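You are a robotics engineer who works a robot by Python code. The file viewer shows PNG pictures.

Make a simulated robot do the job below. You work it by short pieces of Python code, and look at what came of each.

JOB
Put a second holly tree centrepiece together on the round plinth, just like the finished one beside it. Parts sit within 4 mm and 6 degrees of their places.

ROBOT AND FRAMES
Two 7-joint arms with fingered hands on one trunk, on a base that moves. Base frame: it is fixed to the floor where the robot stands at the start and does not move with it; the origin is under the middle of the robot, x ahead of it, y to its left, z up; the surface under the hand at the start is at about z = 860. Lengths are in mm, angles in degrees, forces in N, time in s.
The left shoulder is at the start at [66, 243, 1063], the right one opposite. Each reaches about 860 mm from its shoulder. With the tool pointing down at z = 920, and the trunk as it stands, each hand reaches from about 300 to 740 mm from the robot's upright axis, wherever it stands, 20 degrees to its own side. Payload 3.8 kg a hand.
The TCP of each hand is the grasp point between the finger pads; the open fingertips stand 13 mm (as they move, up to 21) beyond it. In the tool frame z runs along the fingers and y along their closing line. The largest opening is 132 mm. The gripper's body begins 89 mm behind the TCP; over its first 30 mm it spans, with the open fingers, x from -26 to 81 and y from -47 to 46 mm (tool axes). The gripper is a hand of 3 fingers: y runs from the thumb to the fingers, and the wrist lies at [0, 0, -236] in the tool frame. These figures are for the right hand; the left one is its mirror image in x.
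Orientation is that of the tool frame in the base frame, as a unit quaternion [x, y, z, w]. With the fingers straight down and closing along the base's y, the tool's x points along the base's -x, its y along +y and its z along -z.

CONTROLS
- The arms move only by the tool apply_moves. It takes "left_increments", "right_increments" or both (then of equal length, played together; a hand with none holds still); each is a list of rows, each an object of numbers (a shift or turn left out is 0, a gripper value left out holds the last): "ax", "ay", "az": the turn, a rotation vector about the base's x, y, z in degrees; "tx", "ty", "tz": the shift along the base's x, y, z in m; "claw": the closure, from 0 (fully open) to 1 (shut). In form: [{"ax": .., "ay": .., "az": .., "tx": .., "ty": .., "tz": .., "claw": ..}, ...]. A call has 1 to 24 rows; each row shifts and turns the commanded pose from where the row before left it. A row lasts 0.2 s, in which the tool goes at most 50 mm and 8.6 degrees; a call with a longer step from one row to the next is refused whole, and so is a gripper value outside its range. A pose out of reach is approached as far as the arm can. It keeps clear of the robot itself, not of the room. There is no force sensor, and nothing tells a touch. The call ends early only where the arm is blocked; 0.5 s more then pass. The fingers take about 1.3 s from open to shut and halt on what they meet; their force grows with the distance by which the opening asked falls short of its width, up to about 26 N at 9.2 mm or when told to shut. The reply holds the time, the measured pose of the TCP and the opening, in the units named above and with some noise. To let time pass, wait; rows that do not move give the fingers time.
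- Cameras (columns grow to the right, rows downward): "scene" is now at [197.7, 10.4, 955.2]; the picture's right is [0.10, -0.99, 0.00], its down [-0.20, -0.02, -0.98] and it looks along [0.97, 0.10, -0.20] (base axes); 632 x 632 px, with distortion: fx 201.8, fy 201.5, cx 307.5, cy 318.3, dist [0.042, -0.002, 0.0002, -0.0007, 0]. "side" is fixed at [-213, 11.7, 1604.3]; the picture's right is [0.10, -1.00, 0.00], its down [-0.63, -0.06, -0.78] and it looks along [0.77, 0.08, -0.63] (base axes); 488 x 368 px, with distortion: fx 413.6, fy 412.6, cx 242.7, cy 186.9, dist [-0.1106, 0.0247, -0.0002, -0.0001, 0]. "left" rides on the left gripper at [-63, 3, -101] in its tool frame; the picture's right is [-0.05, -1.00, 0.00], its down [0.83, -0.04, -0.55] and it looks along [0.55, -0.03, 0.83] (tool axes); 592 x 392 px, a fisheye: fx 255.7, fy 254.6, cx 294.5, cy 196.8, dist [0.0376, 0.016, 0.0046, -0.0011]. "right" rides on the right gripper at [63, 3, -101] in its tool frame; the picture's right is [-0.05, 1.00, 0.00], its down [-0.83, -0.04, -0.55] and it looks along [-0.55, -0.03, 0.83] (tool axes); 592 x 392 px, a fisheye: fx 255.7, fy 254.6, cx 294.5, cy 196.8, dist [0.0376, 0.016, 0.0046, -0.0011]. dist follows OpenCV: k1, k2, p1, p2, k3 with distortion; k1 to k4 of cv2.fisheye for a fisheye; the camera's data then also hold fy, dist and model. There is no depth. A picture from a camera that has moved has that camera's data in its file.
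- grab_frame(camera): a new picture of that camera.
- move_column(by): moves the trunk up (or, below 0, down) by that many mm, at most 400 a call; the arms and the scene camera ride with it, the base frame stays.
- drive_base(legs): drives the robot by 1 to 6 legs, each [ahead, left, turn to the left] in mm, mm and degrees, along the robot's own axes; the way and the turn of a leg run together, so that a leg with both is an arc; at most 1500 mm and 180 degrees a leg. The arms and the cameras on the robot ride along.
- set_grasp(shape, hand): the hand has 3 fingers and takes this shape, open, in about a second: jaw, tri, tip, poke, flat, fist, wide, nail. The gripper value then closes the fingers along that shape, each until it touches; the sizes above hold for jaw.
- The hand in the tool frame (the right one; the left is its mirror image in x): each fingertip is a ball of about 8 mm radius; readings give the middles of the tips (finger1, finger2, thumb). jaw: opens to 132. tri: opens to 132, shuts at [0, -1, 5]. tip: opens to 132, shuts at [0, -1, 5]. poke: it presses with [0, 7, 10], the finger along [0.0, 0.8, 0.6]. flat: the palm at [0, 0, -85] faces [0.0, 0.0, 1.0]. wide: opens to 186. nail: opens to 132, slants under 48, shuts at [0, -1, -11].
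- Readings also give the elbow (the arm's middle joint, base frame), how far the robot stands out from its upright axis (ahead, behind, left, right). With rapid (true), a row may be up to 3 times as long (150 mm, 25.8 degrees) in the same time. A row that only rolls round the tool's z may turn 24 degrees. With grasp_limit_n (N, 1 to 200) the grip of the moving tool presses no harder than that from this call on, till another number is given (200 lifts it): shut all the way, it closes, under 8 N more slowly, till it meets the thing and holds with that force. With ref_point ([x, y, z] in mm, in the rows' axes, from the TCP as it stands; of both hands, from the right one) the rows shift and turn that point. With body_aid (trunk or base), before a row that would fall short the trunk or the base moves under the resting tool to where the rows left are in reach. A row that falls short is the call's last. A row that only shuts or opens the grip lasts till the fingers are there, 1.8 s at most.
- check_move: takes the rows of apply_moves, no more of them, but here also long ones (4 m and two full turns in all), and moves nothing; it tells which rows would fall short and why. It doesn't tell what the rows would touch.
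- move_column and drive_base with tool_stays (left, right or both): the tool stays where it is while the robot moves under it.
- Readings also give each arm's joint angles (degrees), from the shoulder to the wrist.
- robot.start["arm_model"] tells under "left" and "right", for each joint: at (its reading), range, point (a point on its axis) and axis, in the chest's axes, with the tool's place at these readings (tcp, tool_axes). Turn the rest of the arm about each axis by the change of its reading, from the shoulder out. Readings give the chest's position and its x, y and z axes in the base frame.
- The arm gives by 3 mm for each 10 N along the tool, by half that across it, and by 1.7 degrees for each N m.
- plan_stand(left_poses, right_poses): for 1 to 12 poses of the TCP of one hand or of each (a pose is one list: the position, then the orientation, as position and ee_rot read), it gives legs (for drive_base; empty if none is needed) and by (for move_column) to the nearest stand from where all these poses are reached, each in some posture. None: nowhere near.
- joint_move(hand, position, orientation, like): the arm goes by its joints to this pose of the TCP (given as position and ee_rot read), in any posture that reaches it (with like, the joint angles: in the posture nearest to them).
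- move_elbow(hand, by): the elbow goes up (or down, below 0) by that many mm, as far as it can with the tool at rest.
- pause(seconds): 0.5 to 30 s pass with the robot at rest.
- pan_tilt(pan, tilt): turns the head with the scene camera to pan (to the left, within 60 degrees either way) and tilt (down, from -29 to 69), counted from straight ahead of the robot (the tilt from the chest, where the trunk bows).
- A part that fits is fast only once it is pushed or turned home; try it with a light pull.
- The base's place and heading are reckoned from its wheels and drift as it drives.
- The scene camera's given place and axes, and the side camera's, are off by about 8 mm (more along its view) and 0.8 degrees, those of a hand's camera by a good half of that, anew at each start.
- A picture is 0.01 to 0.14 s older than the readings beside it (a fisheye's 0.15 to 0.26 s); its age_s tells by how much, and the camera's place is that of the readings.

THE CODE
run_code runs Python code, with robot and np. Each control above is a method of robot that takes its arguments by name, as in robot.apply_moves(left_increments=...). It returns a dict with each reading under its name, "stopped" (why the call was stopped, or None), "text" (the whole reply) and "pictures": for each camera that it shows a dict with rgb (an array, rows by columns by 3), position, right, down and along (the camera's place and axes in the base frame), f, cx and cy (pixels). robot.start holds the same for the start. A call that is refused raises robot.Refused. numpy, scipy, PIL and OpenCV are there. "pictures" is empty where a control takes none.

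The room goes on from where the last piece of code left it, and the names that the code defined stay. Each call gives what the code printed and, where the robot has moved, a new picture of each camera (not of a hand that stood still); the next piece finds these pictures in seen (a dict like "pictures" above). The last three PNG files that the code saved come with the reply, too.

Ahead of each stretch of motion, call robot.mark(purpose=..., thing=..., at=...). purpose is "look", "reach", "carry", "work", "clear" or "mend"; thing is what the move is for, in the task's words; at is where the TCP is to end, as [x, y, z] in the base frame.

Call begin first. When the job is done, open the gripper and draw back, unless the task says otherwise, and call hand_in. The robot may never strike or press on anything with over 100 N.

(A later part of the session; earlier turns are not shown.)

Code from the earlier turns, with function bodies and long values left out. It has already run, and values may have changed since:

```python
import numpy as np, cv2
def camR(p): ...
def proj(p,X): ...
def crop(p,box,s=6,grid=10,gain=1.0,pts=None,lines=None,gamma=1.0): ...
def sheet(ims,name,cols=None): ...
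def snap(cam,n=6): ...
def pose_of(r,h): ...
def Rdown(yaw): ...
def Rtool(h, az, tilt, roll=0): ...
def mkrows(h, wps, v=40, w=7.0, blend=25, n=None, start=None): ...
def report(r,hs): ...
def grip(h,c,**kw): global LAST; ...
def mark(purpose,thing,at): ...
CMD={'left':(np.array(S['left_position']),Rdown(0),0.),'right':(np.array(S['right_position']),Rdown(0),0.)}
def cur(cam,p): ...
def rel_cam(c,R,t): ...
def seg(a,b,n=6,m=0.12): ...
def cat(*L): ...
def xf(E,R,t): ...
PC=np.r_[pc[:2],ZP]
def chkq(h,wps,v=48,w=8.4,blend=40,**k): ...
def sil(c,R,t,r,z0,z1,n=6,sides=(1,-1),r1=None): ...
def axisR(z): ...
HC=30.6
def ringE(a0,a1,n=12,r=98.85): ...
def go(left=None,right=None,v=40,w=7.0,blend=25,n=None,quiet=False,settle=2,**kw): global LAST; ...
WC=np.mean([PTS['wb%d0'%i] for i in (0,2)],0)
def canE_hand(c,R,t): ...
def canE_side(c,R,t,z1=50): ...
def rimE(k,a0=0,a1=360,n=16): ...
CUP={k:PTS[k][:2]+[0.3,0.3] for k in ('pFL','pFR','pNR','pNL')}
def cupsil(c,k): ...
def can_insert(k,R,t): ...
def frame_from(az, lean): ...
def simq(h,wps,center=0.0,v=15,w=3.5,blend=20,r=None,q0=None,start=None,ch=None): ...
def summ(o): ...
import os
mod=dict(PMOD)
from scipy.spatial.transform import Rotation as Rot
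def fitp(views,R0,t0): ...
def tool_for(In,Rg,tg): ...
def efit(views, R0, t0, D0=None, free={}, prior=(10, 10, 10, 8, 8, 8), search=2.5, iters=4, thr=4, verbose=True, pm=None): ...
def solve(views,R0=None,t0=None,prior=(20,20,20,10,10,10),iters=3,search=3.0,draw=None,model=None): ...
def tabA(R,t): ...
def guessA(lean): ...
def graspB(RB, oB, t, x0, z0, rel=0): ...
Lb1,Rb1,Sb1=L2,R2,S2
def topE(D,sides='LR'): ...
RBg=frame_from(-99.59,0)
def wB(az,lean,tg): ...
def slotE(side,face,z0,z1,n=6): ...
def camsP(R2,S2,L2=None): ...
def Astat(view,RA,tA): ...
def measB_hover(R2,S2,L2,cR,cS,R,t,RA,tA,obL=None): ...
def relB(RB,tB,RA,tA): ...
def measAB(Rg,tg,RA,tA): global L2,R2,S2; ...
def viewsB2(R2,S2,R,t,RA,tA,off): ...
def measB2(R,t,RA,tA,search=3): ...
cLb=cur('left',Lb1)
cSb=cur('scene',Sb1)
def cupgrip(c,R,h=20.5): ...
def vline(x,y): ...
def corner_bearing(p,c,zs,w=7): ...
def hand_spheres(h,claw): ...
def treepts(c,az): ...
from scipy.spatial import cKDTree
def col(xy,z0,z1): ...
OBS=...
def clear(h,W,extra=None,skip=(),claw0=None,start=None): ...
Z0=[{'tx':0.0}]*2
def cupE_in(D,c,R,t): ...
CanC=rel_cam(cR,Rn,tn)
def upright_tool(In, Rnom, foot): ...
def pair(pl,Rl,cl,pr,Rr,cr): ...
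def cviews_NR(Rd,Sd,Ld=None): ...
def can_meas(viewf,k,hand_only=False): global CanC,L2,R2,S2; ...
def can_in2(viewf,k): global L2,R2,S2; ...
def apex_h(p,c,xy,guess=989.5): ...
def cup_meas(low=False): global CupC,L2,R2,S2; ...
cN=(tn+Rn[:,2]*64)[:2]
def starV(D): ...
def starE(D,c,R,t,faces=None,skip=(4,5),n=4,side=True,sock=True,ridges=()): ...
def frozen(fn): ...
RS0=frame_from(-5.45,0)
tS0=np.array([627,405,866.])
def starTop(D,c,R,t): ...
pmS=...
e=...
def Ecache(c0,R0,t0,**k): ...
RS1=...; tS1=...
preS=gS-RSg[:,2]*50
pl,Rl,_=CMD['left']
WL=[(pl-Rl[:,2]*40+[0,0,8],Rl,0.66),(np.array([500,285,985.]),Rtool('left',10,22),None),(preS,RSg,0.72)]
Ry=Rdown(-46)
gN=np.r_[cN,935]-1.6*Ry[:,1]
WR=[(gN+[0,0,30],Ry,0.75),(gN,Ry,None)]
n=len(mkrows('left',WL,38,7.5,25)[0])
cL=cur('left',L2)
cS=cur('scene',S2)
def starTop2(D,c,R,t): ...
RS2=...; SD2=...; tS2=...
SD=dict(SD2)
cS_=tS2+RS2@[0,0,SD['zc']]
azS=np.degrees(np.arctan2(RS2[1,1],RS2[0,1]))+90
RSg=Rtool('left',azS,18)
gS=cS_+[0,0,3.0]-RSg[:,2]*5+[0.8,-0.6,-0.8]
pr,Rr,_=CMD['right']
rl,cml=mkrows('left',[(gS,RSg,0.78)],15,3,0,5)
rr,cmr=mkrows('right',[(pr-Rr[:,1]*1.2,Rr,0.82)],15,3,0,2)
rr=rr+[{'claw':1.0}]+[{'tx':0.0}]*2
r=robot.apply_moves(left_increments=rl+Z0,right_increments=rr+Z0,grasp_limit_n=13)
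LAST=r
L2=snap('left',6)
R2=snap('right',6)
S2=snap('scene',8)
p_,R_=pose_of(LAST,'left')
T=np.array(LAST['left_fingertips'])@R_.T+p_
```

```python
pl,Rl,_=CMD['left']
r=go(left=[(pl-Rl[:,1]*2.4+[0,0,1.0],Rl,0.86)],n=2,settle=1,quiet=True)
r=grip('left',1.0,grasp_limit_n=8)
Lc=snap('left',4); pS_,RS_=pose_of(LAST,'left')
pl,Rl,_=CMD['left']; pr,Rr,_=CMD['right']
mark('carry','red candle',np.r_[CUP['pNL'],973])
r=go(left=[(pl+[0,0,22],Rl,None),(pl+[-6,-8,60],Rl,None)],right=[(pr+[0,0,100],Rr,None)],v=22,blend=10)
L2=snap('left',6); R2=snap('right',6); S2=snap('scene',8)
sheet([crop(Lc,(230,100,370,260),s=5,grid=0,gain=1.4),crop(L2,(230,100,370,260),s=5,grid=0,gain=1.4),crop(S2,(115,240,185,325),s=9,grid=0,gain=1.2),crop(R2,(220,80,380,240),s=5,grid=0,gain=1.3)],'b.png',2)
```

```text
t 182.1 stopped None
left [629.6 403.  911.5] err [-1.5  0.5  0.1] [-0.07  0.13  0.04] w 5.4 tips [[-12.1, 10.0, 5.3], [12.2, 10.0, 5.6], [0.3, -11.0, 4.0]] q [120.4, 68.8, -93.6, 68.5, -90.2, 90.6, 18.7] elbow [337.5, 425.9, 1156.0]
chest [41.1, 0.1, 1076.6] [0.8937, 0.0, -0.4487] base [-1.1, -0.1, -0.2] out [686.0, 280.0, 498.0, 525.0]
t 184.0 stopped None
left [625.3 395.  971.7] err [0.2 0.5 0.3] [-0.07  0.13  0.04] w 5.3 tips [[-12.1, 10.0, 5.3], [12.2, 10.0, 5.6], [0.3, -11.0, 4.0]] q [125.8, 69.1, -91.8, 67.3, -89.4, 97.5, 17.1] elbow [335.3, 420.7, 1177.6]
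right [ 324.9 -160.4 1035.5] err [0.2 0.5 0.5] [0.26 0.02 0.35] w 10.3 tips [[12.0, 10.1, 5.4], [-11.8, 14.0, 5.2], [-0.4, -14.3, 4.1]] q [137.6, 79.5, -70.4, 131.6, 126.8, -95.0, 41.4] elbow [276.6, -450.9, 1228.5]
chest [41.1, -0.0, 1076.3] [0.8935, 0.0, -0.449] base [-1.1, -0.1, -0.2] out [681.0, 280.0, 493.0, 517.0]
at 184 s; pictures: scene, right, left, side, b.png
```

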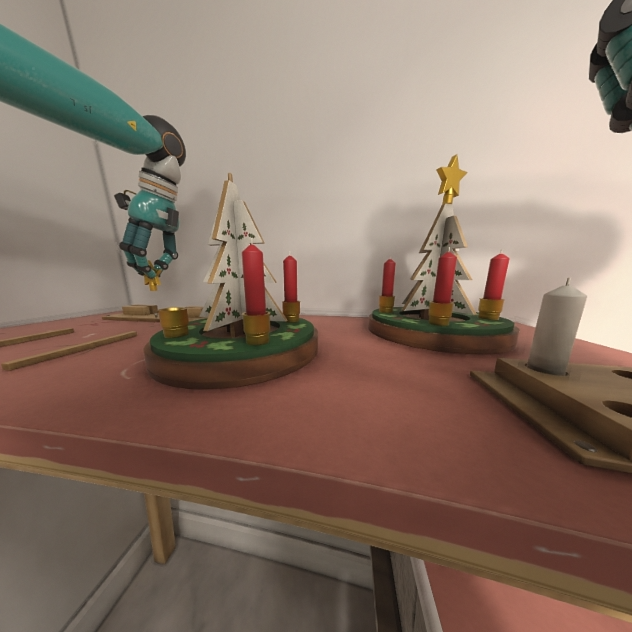

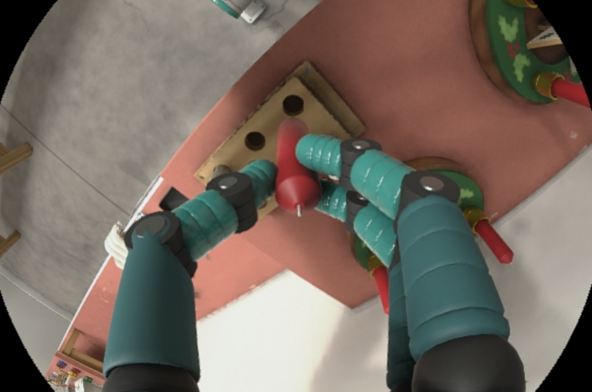

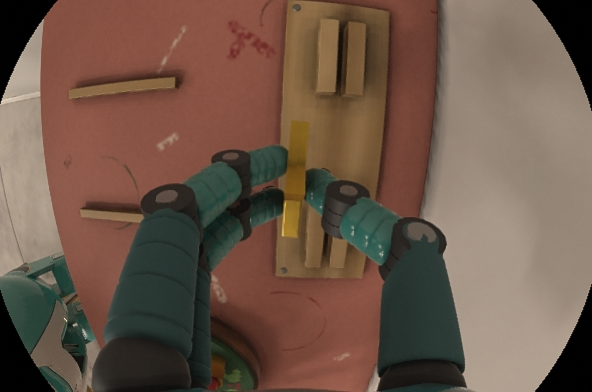

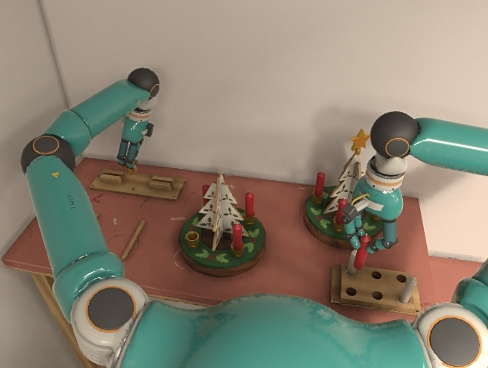

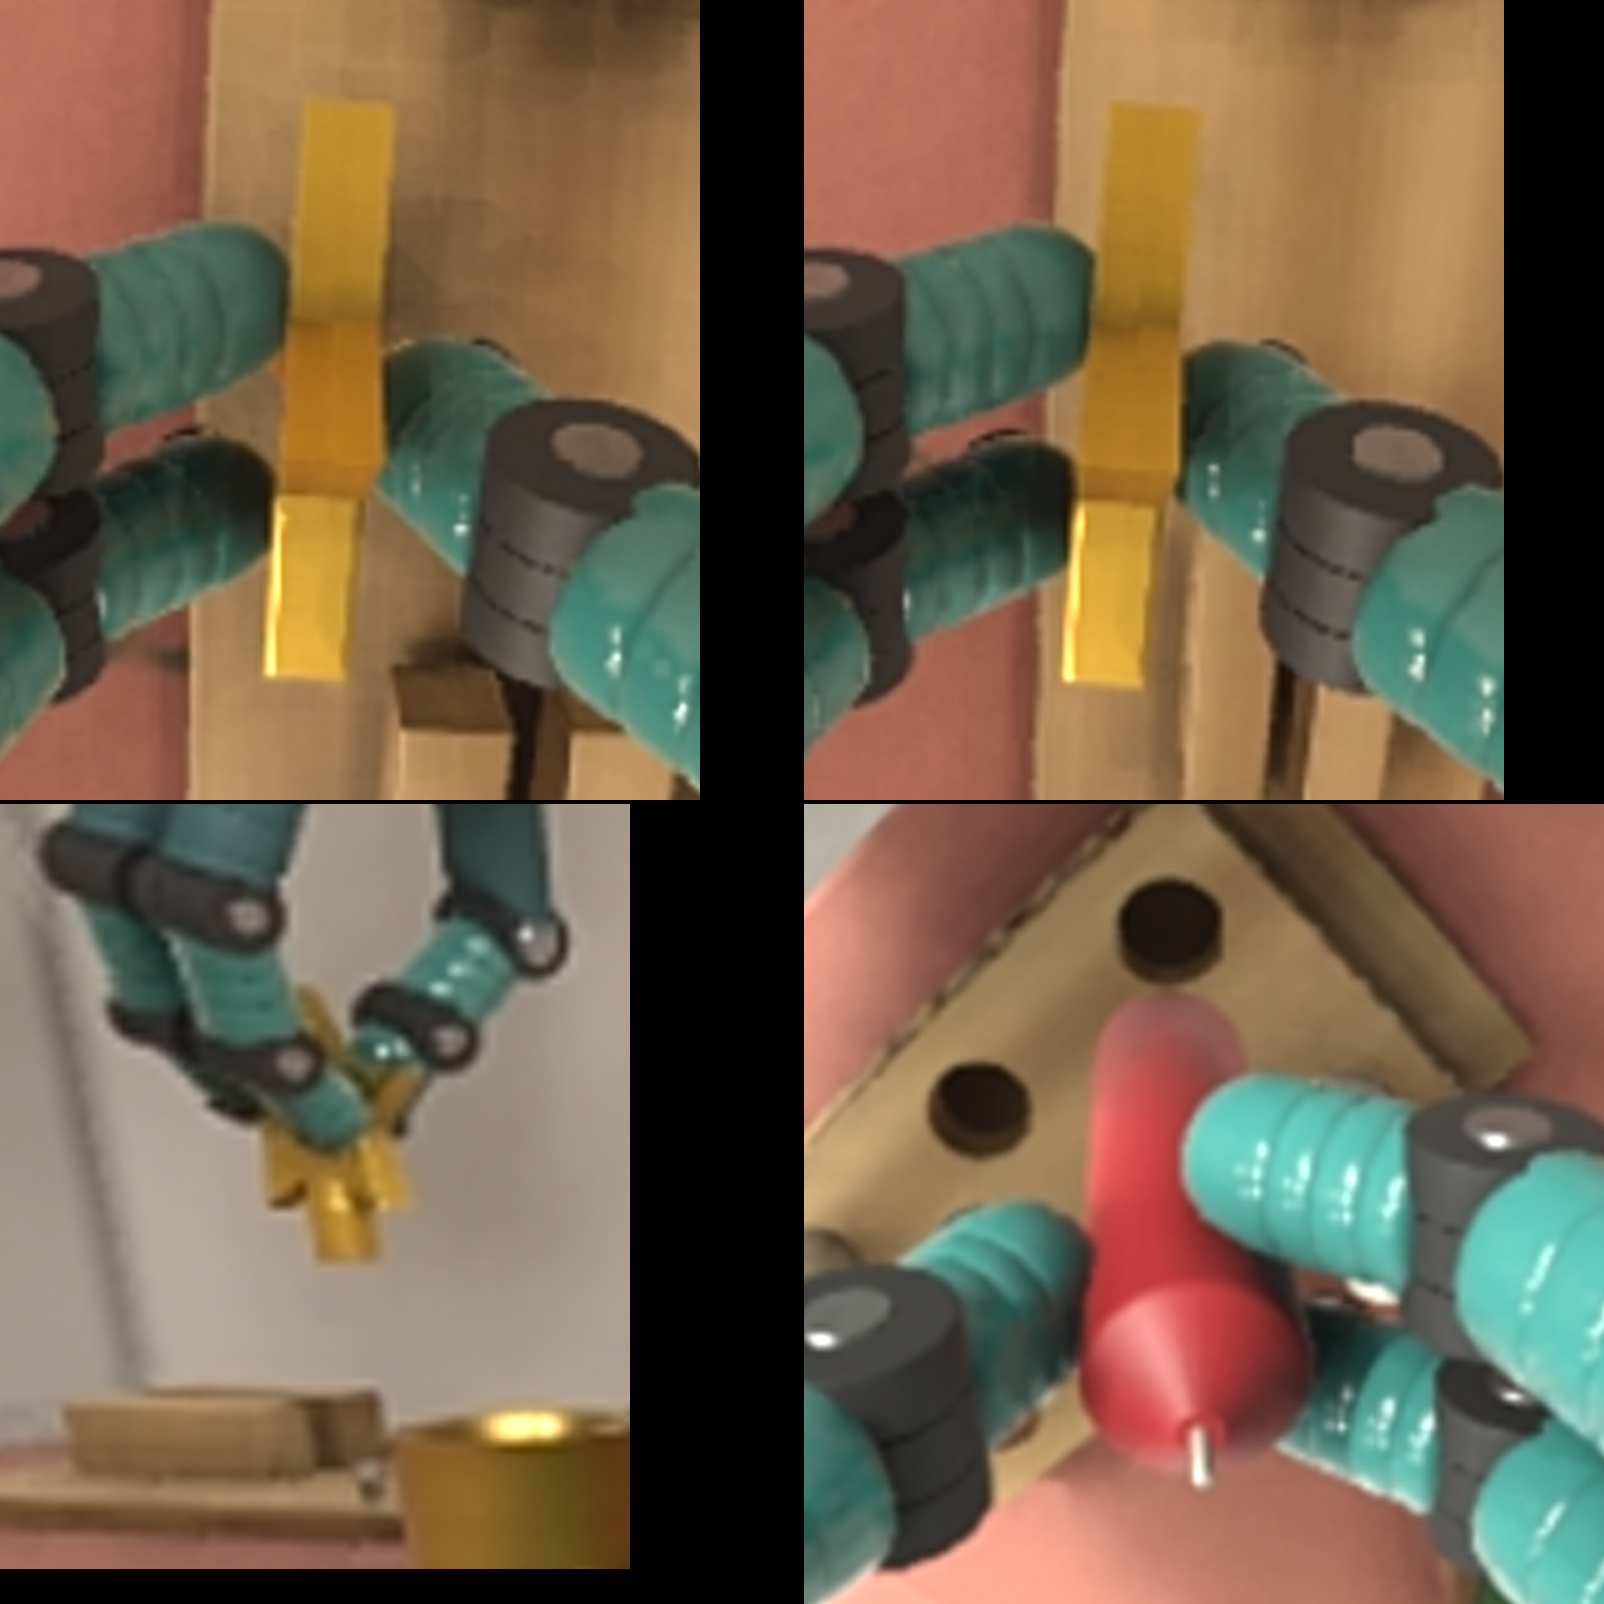

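```python
cR=cur('right',R2)
Rn,tn,_=solve([dict(p=R2,c=cR,oe=canE_hand,sig=(0.001,0.001),box=(250,100,350,220))],camR(cR)@CanC[0],cR['position']+camR(cR)@CanC[1],prior=(3,3,1,4,4,0.01),search=5,iters=6,draw='x')
CanC=rel_cam(cR,Rn,tn); pm_,Rm_=pose_of(LAST,'right'); InN=(Rm_.T@axisR(Rn[:,2]),Rm_.T@(tn-pm_)); print(Rn[:,2],tn,InN[0][:,2],InN[1])
hovN,RNp=upright_tool(InN,Rdown(-52),np.r_[CUP['pNL'],WC[2]+HC+9]); print(hovN,RNp[:,2])
canS=np.array([np.r_[InN[1]+InN[0][:,2]*z,10] for z in (9,25,40,55,70)])
OBS.pop('rNL',None); OBS.pop('star',None)
WR=[(np.array([345,80,1040.]),RNp,None),(np.array([365,165,1030.]),RNp,None),(hovN+[0,0,12],RNp,None),(hovN,RNp,None)]
print(clear('right',WR+[(hovN-[0,0,29],RNp,None),(hovN-[0,0,29],RNp,0.7)],canS)); o=simq('right',WR+[(hovN-[0,0,29],RNp,None)]); print(summ(o),o[-1][3]); print(chkq('right',WR+[(hovN-[0,0,29],RNp,None)]))
# forearm against tree top and near-right candle
e=o[-1][3]; w_=hovN-[0,0,29]-RNp[:,2]*236; F=np.linspace(e,w_,20); print('forearm axis to tree',OBS['tree'][0].query(F)[0].min(),'to candle',OBS['cNR'][0].query(F)[0].min())
```

```text
rms 0.92 sd [0.13 0.16 0.48 0.16 0.16 0.01] {}
[0.01376683 0.02179834 0.9996676 ] [ 324.12806472 -159.60253798  968.22208888] [ 0.00935448  0.02799189 -0.99956438] [ 0.88152669 -0.19023983 67.28102165]
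[416.87989541 190.53459095 998.37986676] [ 0.01629872  0.02460496 -0.99956438]
{'tree': (np.float64(17.9), [417.0, 191.0, 969.0]), 'cNR': (np.float64(31.4), [349.0, 95.0, 1038.0])}
end [142.  14. -83.  70. 114. -86.  48.] maxerr 0 j2max 79 minmargin 12 elbow y max -109 z min 1208 [ 362.94558797 -110.15013383 1207.53099751]
(11, 'every row is in reach')
forearm axis to tree 142.9018928440437 to candle 218.02575370197016
at 184 s; pictures: scene, side, a1.png
```

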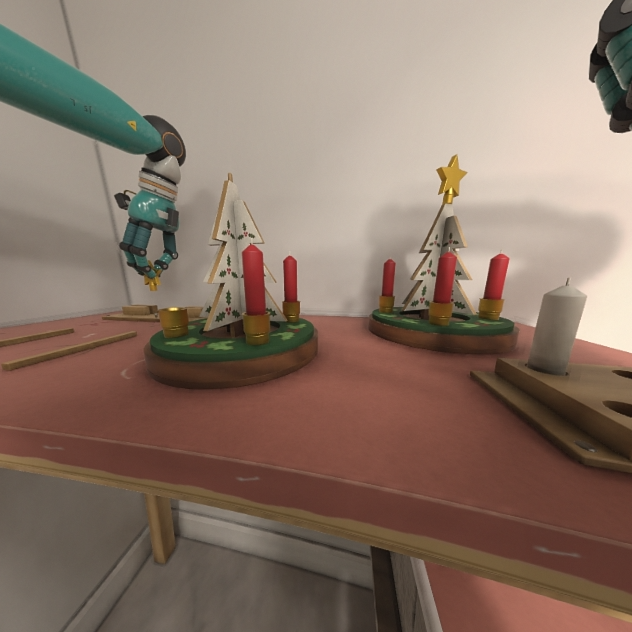

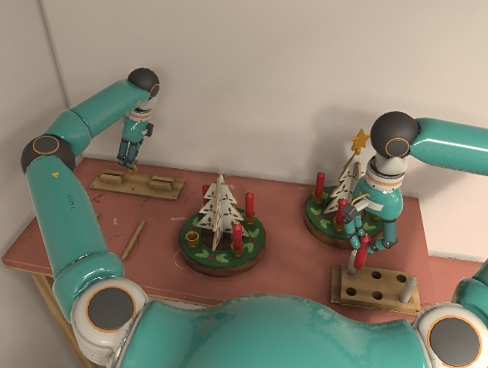

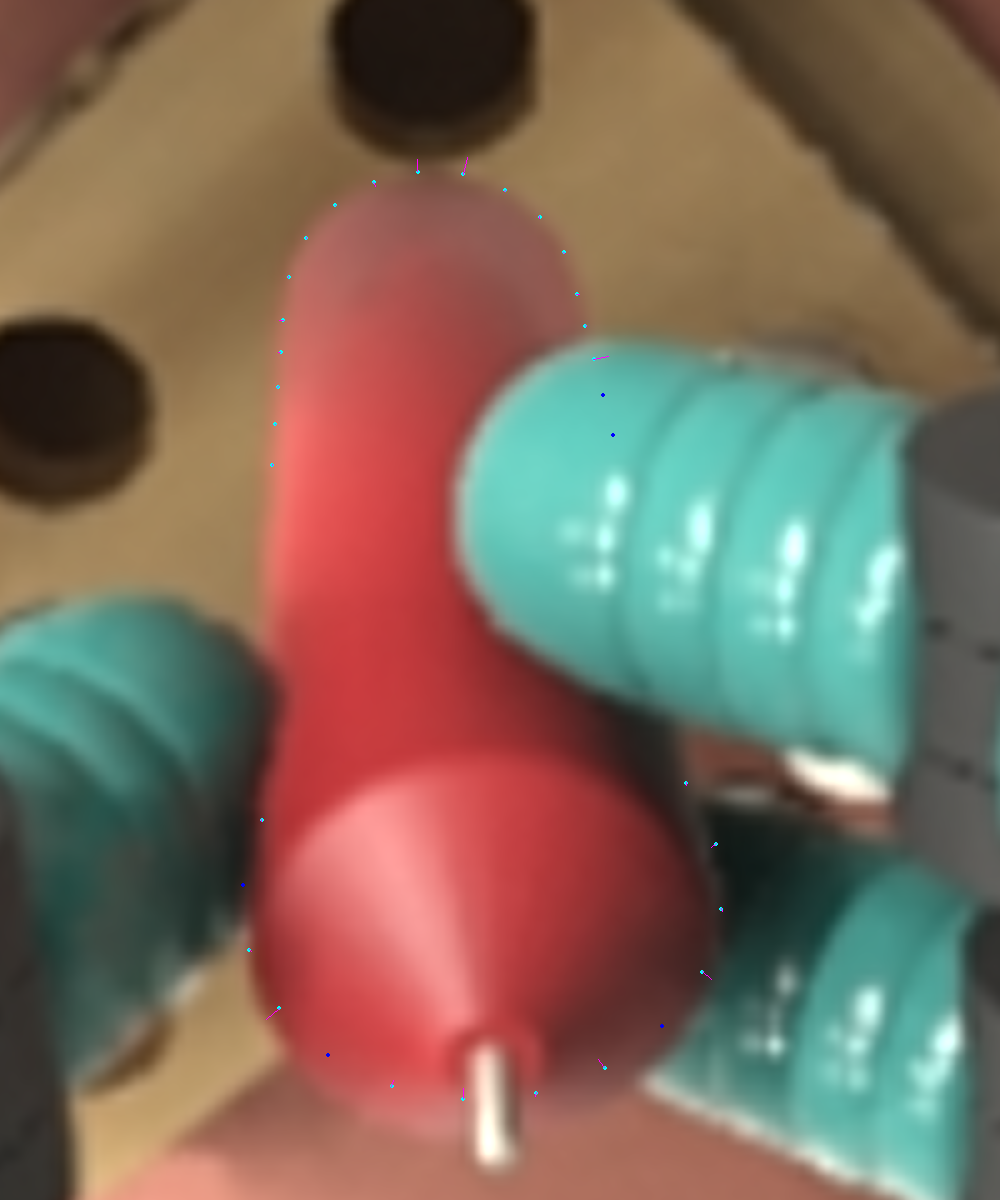

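```python
r=go(right=WR,v=34,w=5,blend=30,settle=3)
def cviews_NL(Rd,Sd,Ld=None):
    cR=cur('right',Rd); cS=cur('scene',Sd)
    return [dict(p=Rd,c=cR,oe=canE_hand,se=cat(ringE(70,180,16),rimE('pNL',40,220,14)),sig=(1,0.2),gain=1.4,box=(230,40,370,230)),
    dict(p=Sd,c=cS,oe=canE_side,se=cat(ringE(135,255,20),cupsil(cS,'pNR'),cupsil(cS,'pNL')),sig=(1,0.2),gain=1.3,box=(125,215,215,360))]
# start from the cone's visible circle, which the last fit missed by a few pixels
c0=cur('right',R2); R_0,t_0=camR(c0)@CanC[0],c0['position']+camR(c0)@CanC[1]
Q=Rot.from_rotvec(np.radians(1.2)*np.cross(R_0[:,2],c0['down'])/np.linalg.norm(np.cross(R_0[:,2],c0['down']))).as_matrix()
CanC=rel_cam(c0,Q@R_0,t_0)
Rn,tn=can_meas(cviews_NL,'pNL')
```

```text
t 187.5 stopped None
right [416.8 192.4 999. ] err [-0.1  1.9  0.6] [-0.07  0.02  0.56] w 8.7 tips [[12.0, 10.1, 5.4], [-11.8, 14.0, 5.2], [-0.4, -14.3, 4.1]] q [143.2, 13.3, -80.6, 66.7, 114.1, -89.9, 45.8] elbow [359.2, -104.8, 1213.0]
chest [41.0, -0.0, 1076.6] [0.8937, 0.0, -0.4486] base [-1.1, -0.1, -0.2] out [681.0, 280.0, 492.0, 309.0]
rms 0.60 sd [0.12 0.12 0.28 0.18 0.19 0.01] {}
foot - cup [ 2.73 -0.65] over rim 7.3 [-0.001 -0.013  1.   ]
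at 188 s; pictures: scene, right, side, a1.png, a2.png
```

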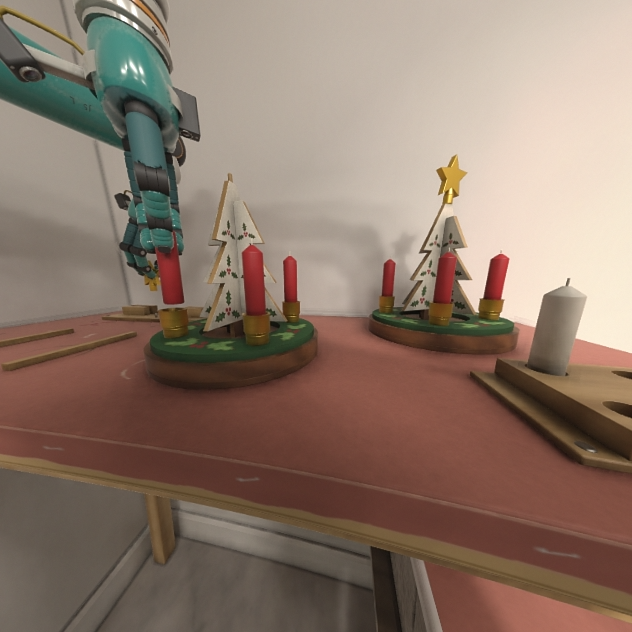

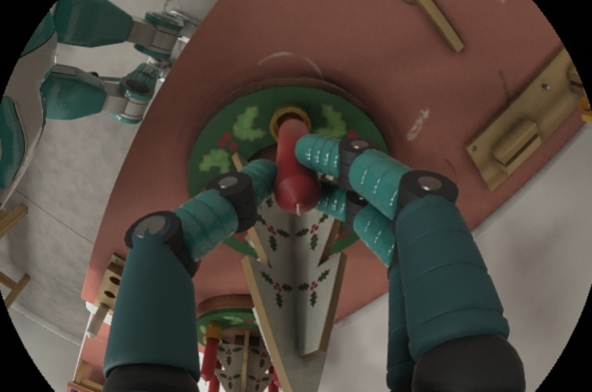

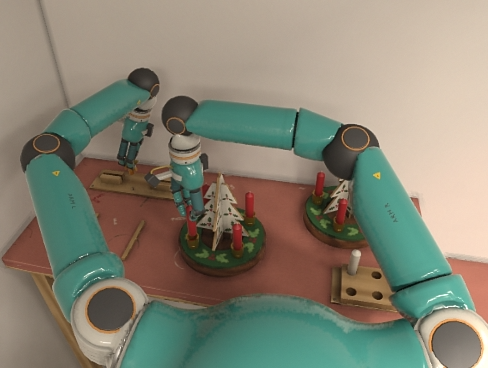

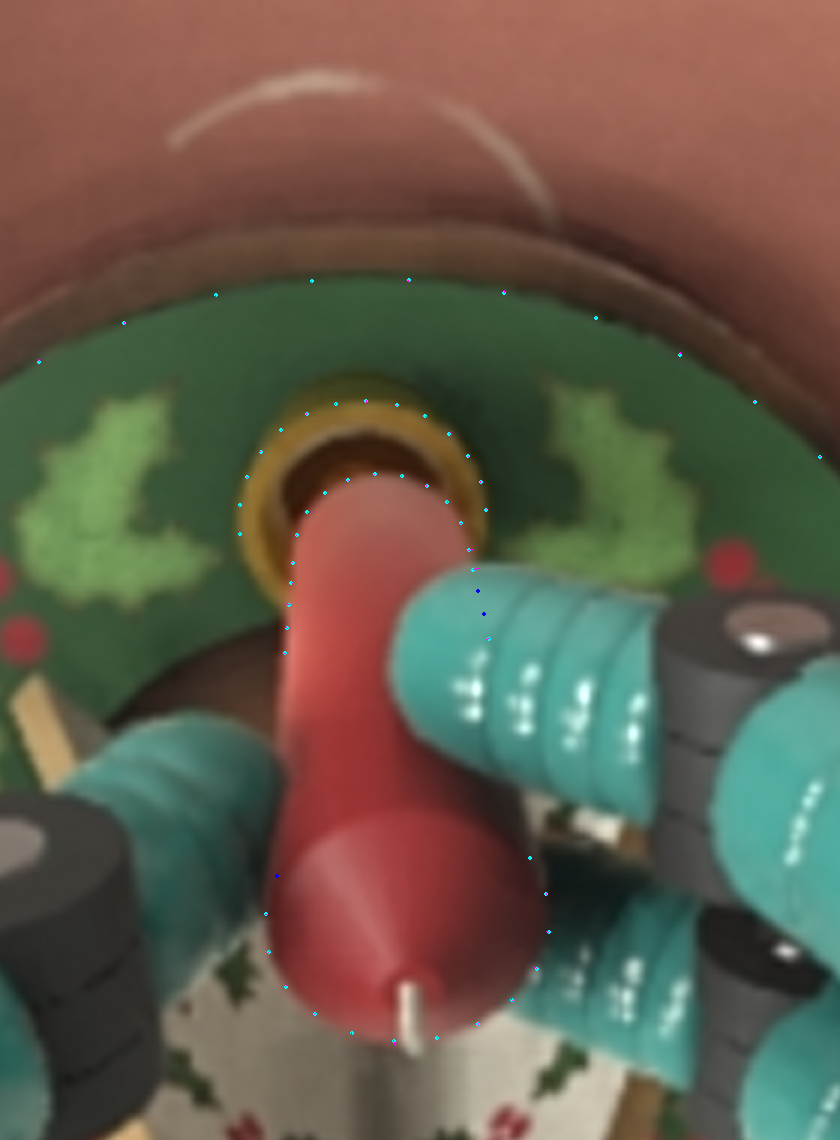

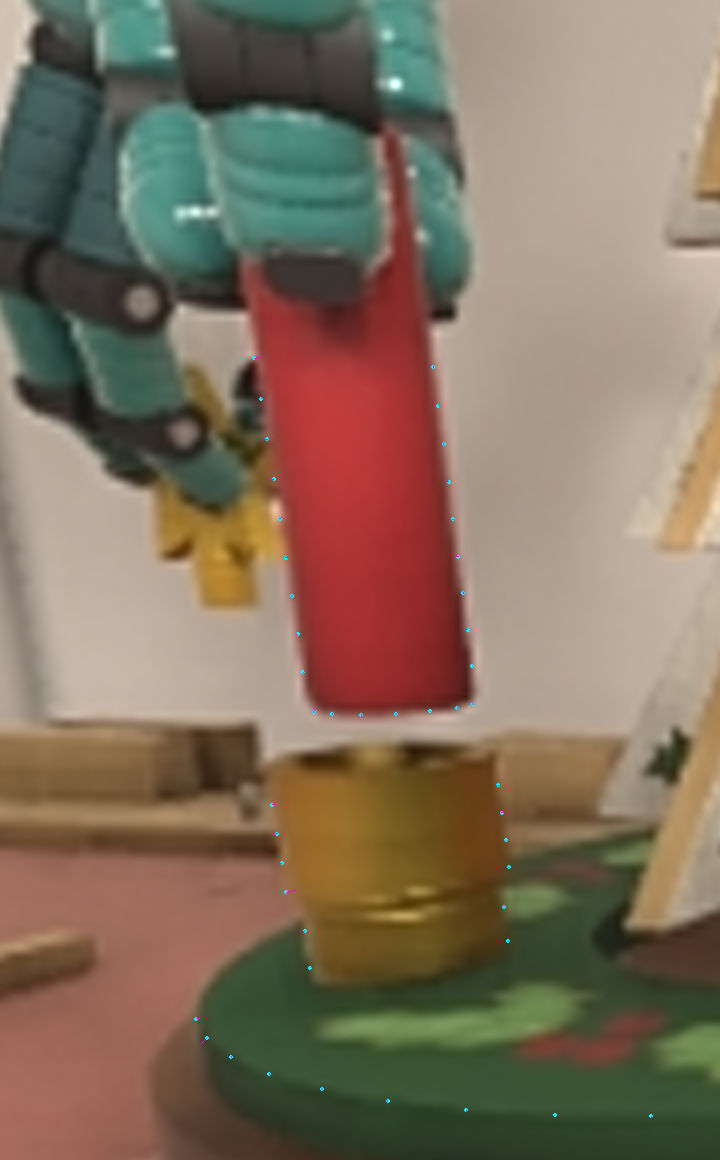

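```python
z0=LAST['right_position'][2]
r=can_insert('pNL',Rn,tn)
print('went down',z0-LAST['right_position'][2],'needed',tn[2]-WC[2]-13)
R2=snap('right',6); S2=snap('scene',6)
sheet([crop(R2,(230,60,370,230),s=5,grid=0,gain=1.4),crop(S2,(125,215,215,360),s=6,grid=0,gain=1.3)],'b.png',2)
```

```text
(8, 'every row is in reach')
t 189.8 stopped None
right [415.1 192.5 975.5] err [0.9 0.5 4. ] [ 0.24 -0.33  0.3 ] w 8.8 tips [[12.0, 10.1, 5.4], [-11.8, 14.0, 5.2], [-0.4, -14.3, 4.1]] q [142.6, 12.8, -82.8, 68.7, 113.8, -87.2, 47.0] elbow [357.1, -104.5, 1204.8]
chest [41.1, -0.7, 1072.8] [0.8921, 0.0, -0.4519] base [-1.1, -0.1, -0.2] out [681.0, 280.0, 492.0, 309.0]
went down 23.5 needed 24.864823657398233
at 190 s; pictures: scene, right, side, b.png
```

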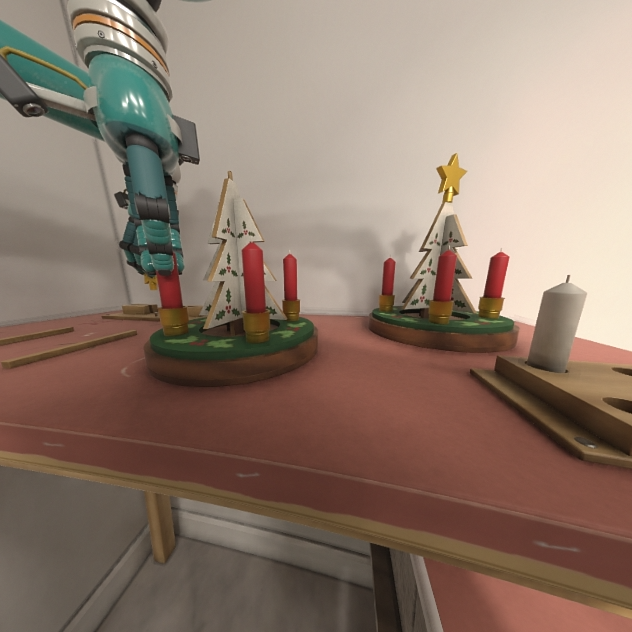

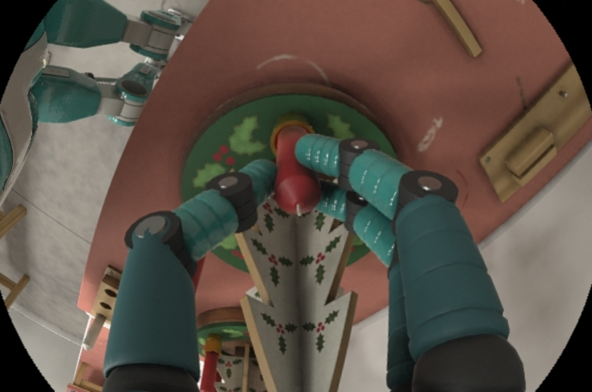

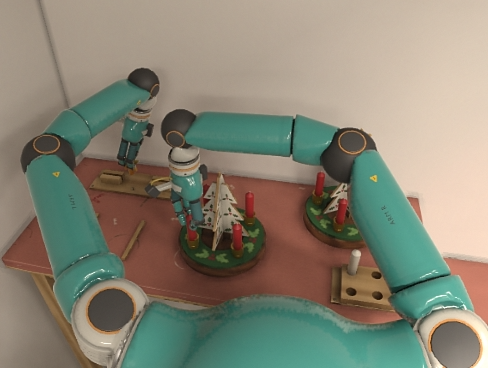

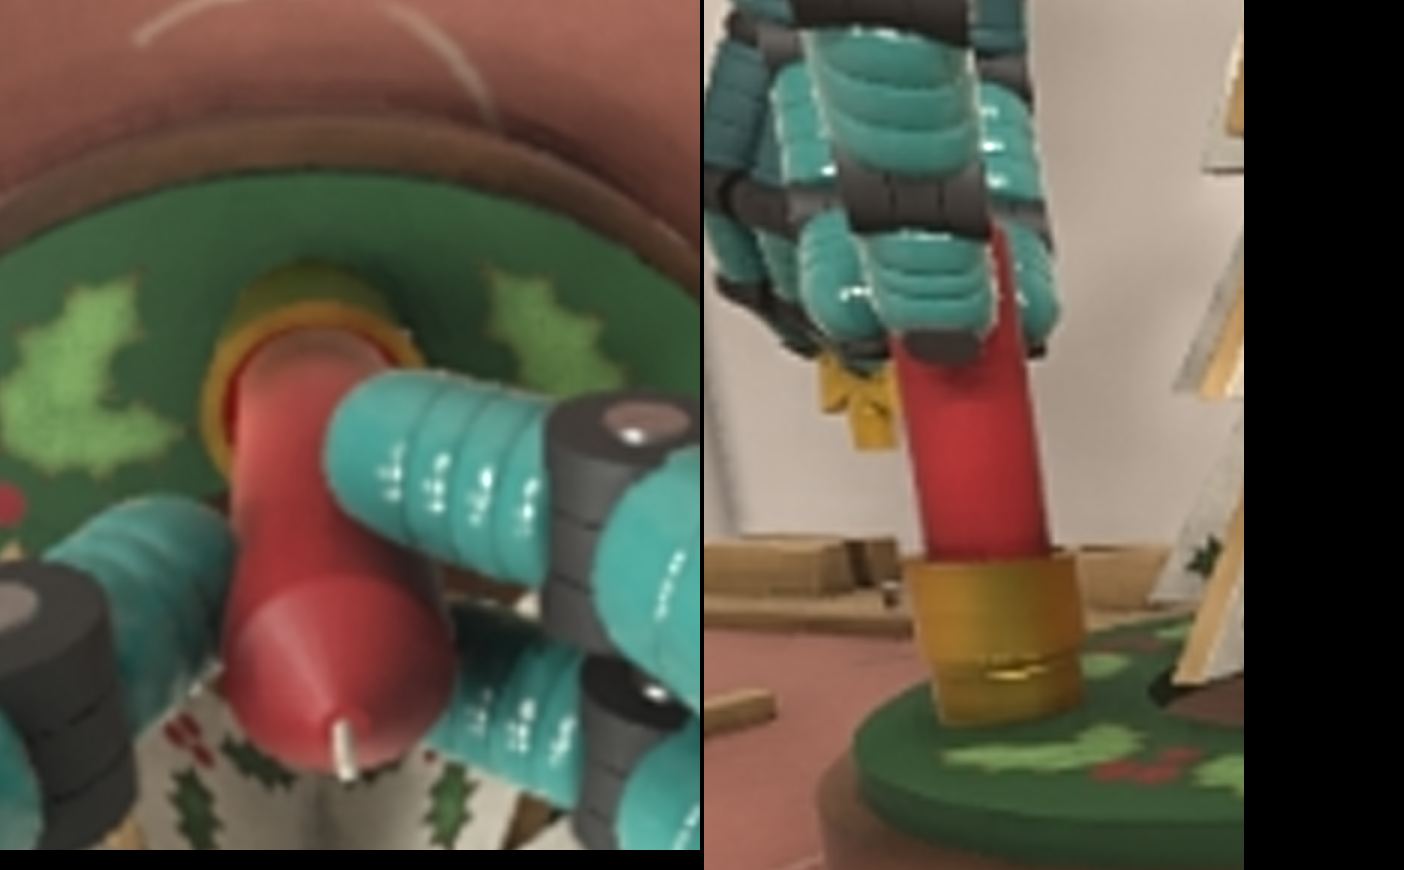

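```python
L2=snap('left',8); cL=cur('left',L2); pm_,Rm_=pose_of(LAST,'left')
Rg_=RS2.copy(); tg_=tS2+(pm_-pS_)+[-0.3,0,0]
RS3,tS3,_,_=efit([dict(p=L2,c=cL,oe=starTop2,sig=(0.001,0.001),box=(270,110,325,250),gain=1.3)],Rg_,tg_,SD,prior=(3,2,0.7,1,2,3),search=3,iters=6)
InS=(Rm_.T@RS3,Rm_.T@(tS3-pm_)); StarC=rel_cam(cL,RS3,tS3); print(InS[0].round(3),InS[1].round(1))
pegtop=np.r_[PC[:2],1076.8]
hovS,RSp=tool_for(InS,RBg,pegtop+[0,0,9]); print(hovS,RSp[:,2])
def wS(az,foot): p,R=tool_for(InS,frame_from(az,0),np.array(foot,float)); return (p,R,None)
WL=[wS(-42,(565,300,1040)),wS(-88,(478,160,1098)),(hovS,RSp,None)]
pr,Rr,_=CMD['right']
WR=[(pr+[-2,2,54],Rr,0.7),(np.array([355,160,1045.]),Rr,None),(np.array([340,-90,1060.]),Rdown(-30),0.5)]
OBS['cNL']=(cKDTree(col(CUP['pNL'],900,988)),10)
starS=np.array([np.r_[InS[1]+InS[0]@[x,0,z],7] for x,z in ((0,6),(-15,18),(15,18),(-23,45),(23,45),(0,60))])
print(clear('left',WL,starS),clear('right',WR,start=(pr+[0,0,4],Rr,0.7)))
oL=simq('left',WL+[(hovS-[0,0,22],RSp,None)]); oR=simq('right',WR); print(summ(oL),summ(oR)); print(chkq('left',WL+[(hovS-[0,0,22],RSp,None)]),chkq('right',WR))
```

```text
rms 0.79 sd [0.37 0.61 0.41 0.79 0.42 0.17] {}
[[ 0.952  0.024 -0.305]
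 [ 0.032 -0.999  0.023]
 [-0.304 -0.032 -0.952]] [11.2  0.2 43.5]
[ 457.5943801   130.58085749 1130.58481704] [ 0.30497259 -0.01945956 -0.9521623 ]
{'tree': (np.float64(7.8), [458.0, 131.0, 1131.0])} {'tree': (np.float64(23.5), [414.0, 192.0, 978.0]), 'cNL': (np.float64(8.2), [413.0, 193.0, 994.0])}
end [144.  71. -74. 112. -70.  97. -23.] maxerr 0 j2max 74 minmargin 10 elbow y max 429 z min 1182 end [139.  64. -67. 121. 126. -98.  33.] maxerr 0 j2max 64 minmargin 17 elbow y max -102 z min 1208
(14, 'left hand would fall short: row 10, 11, 12, 13, 14 (row 10: the arm would meet the other arm; short by 29.0 mm and 8.0 degrees; the last pose is in reach with the trunk moved by -150.0 mm; with body_aid the robot looks for a place') (11, 'every row is in reach')
at 190 s; pictures: scene, side, a1.png
```

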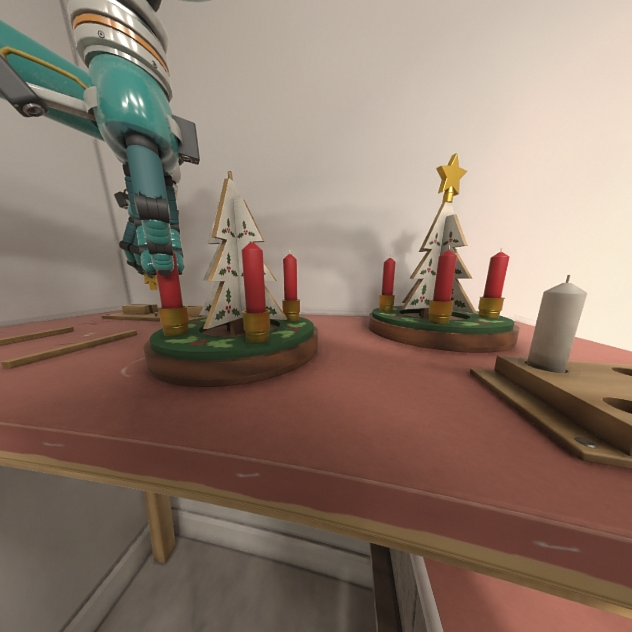

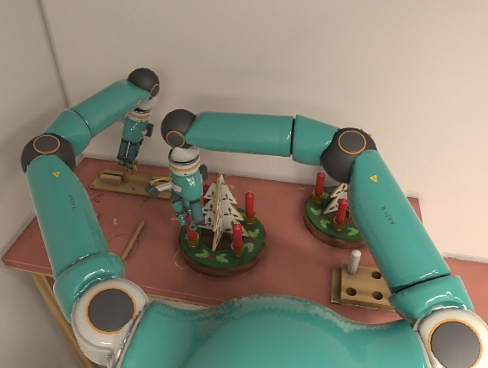

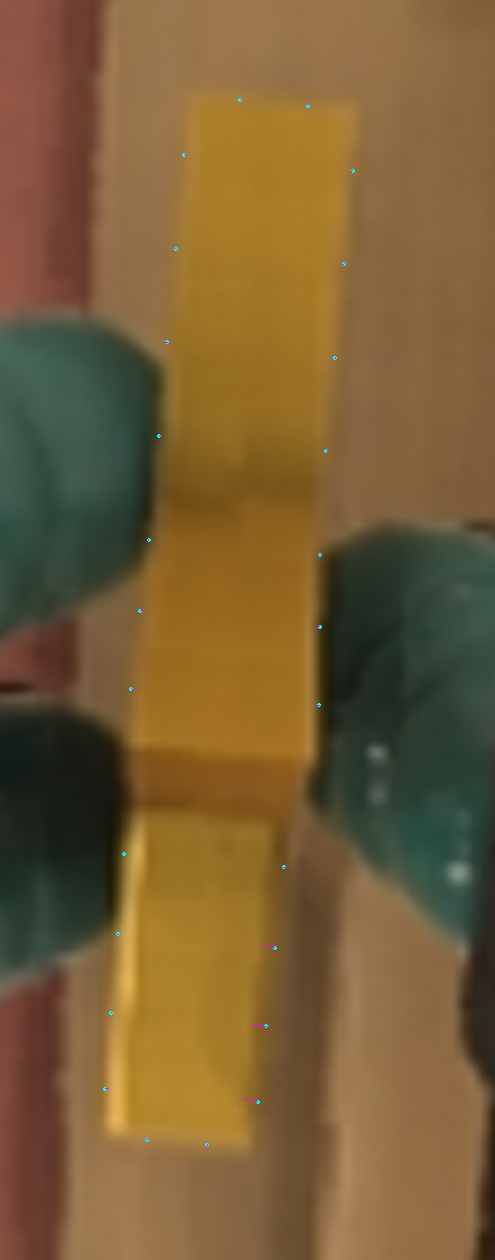

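```python
mark('clear','red candle',WR[-1][0])
r=go(right=[(pr+[0,0,4],None,0.7)],n=3,settle=0,quiet=True)
rr,cmr=mkrows('right',WR,40,6,25); rl,cml=mkrows('left',WL,32,7,30); k=4; print(len(rr),len(rl))
r=robot.apply_moves(right_increments=rr[:-k]); print(r['stopped'])
mark('carry','star',hovS-[0,0,19])
r=robot.apply_moves(left_increments=rl+Z0+Z0[:1],right_increments=rr[-k:]+[{'tx':0.0}]*(len(rl)+3-k)); LAST=r; CMD['left']=cml[-1]; CMD['right']=cmr[-1]; report(r,['left','right'])
print([l for l in r['text'].split('\n') if 'reach' in l or 'block' in l or 'short' in l])
L2=snap('left',8); R2=snap('right',4); S2=snap('scene',10); D2=snap('side',10)
crop(L2,(200,60,400,300),s=4,grid=0,gain=1.4).save('a1.png'); crop(S2,(185,95,275,215),s=9,grid=10,gain=1.1).save('a2.png'); crop(D2,(185,125,260,205),s=10,grid=10,gain=1.3).save('a3.png')
```

```text
12 16
None
t 196.8 stopped None
left [ 455.7  131.  1131.1] err [-1.9  0.4  0.5] [-0.25 -0.02  0.23] w 5.3 tips [[-12.1, 10.0, 5.3], [12.2, 10.0, 5.6], [0.3, -11.0, 4.0]] q [145.4, 69.9, -72.6, 108.7, -69.2, 99.8, -23.7] elbow [301.2, 405.4, 1259.3]
right [ 341.5  -89.3 1059.6] err [ 1.5  0.7 -0.4] [0.03 0.11 0.2 ] w 65.6 tips [[12.3, 40.4, 5.4], [-12.3, 40.8, 4.8], [0.4, -42.3, 4.5]] q [139.4, 64.0, -68.1, 120.8, 126.0, -97.3, 32.1] elbow [329.4, -383.3, 1240.7]
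chest [40.3, -0.2, 1074.3] [0.8924, 0.0, -0.4513] base [-1.1, -0.1, -0.2] out [502.0, 280.0, 470.0, 447.0]
[]
at 197 s; pictures: scene, right, left, side, a1.png, a2.png, a3.png
```

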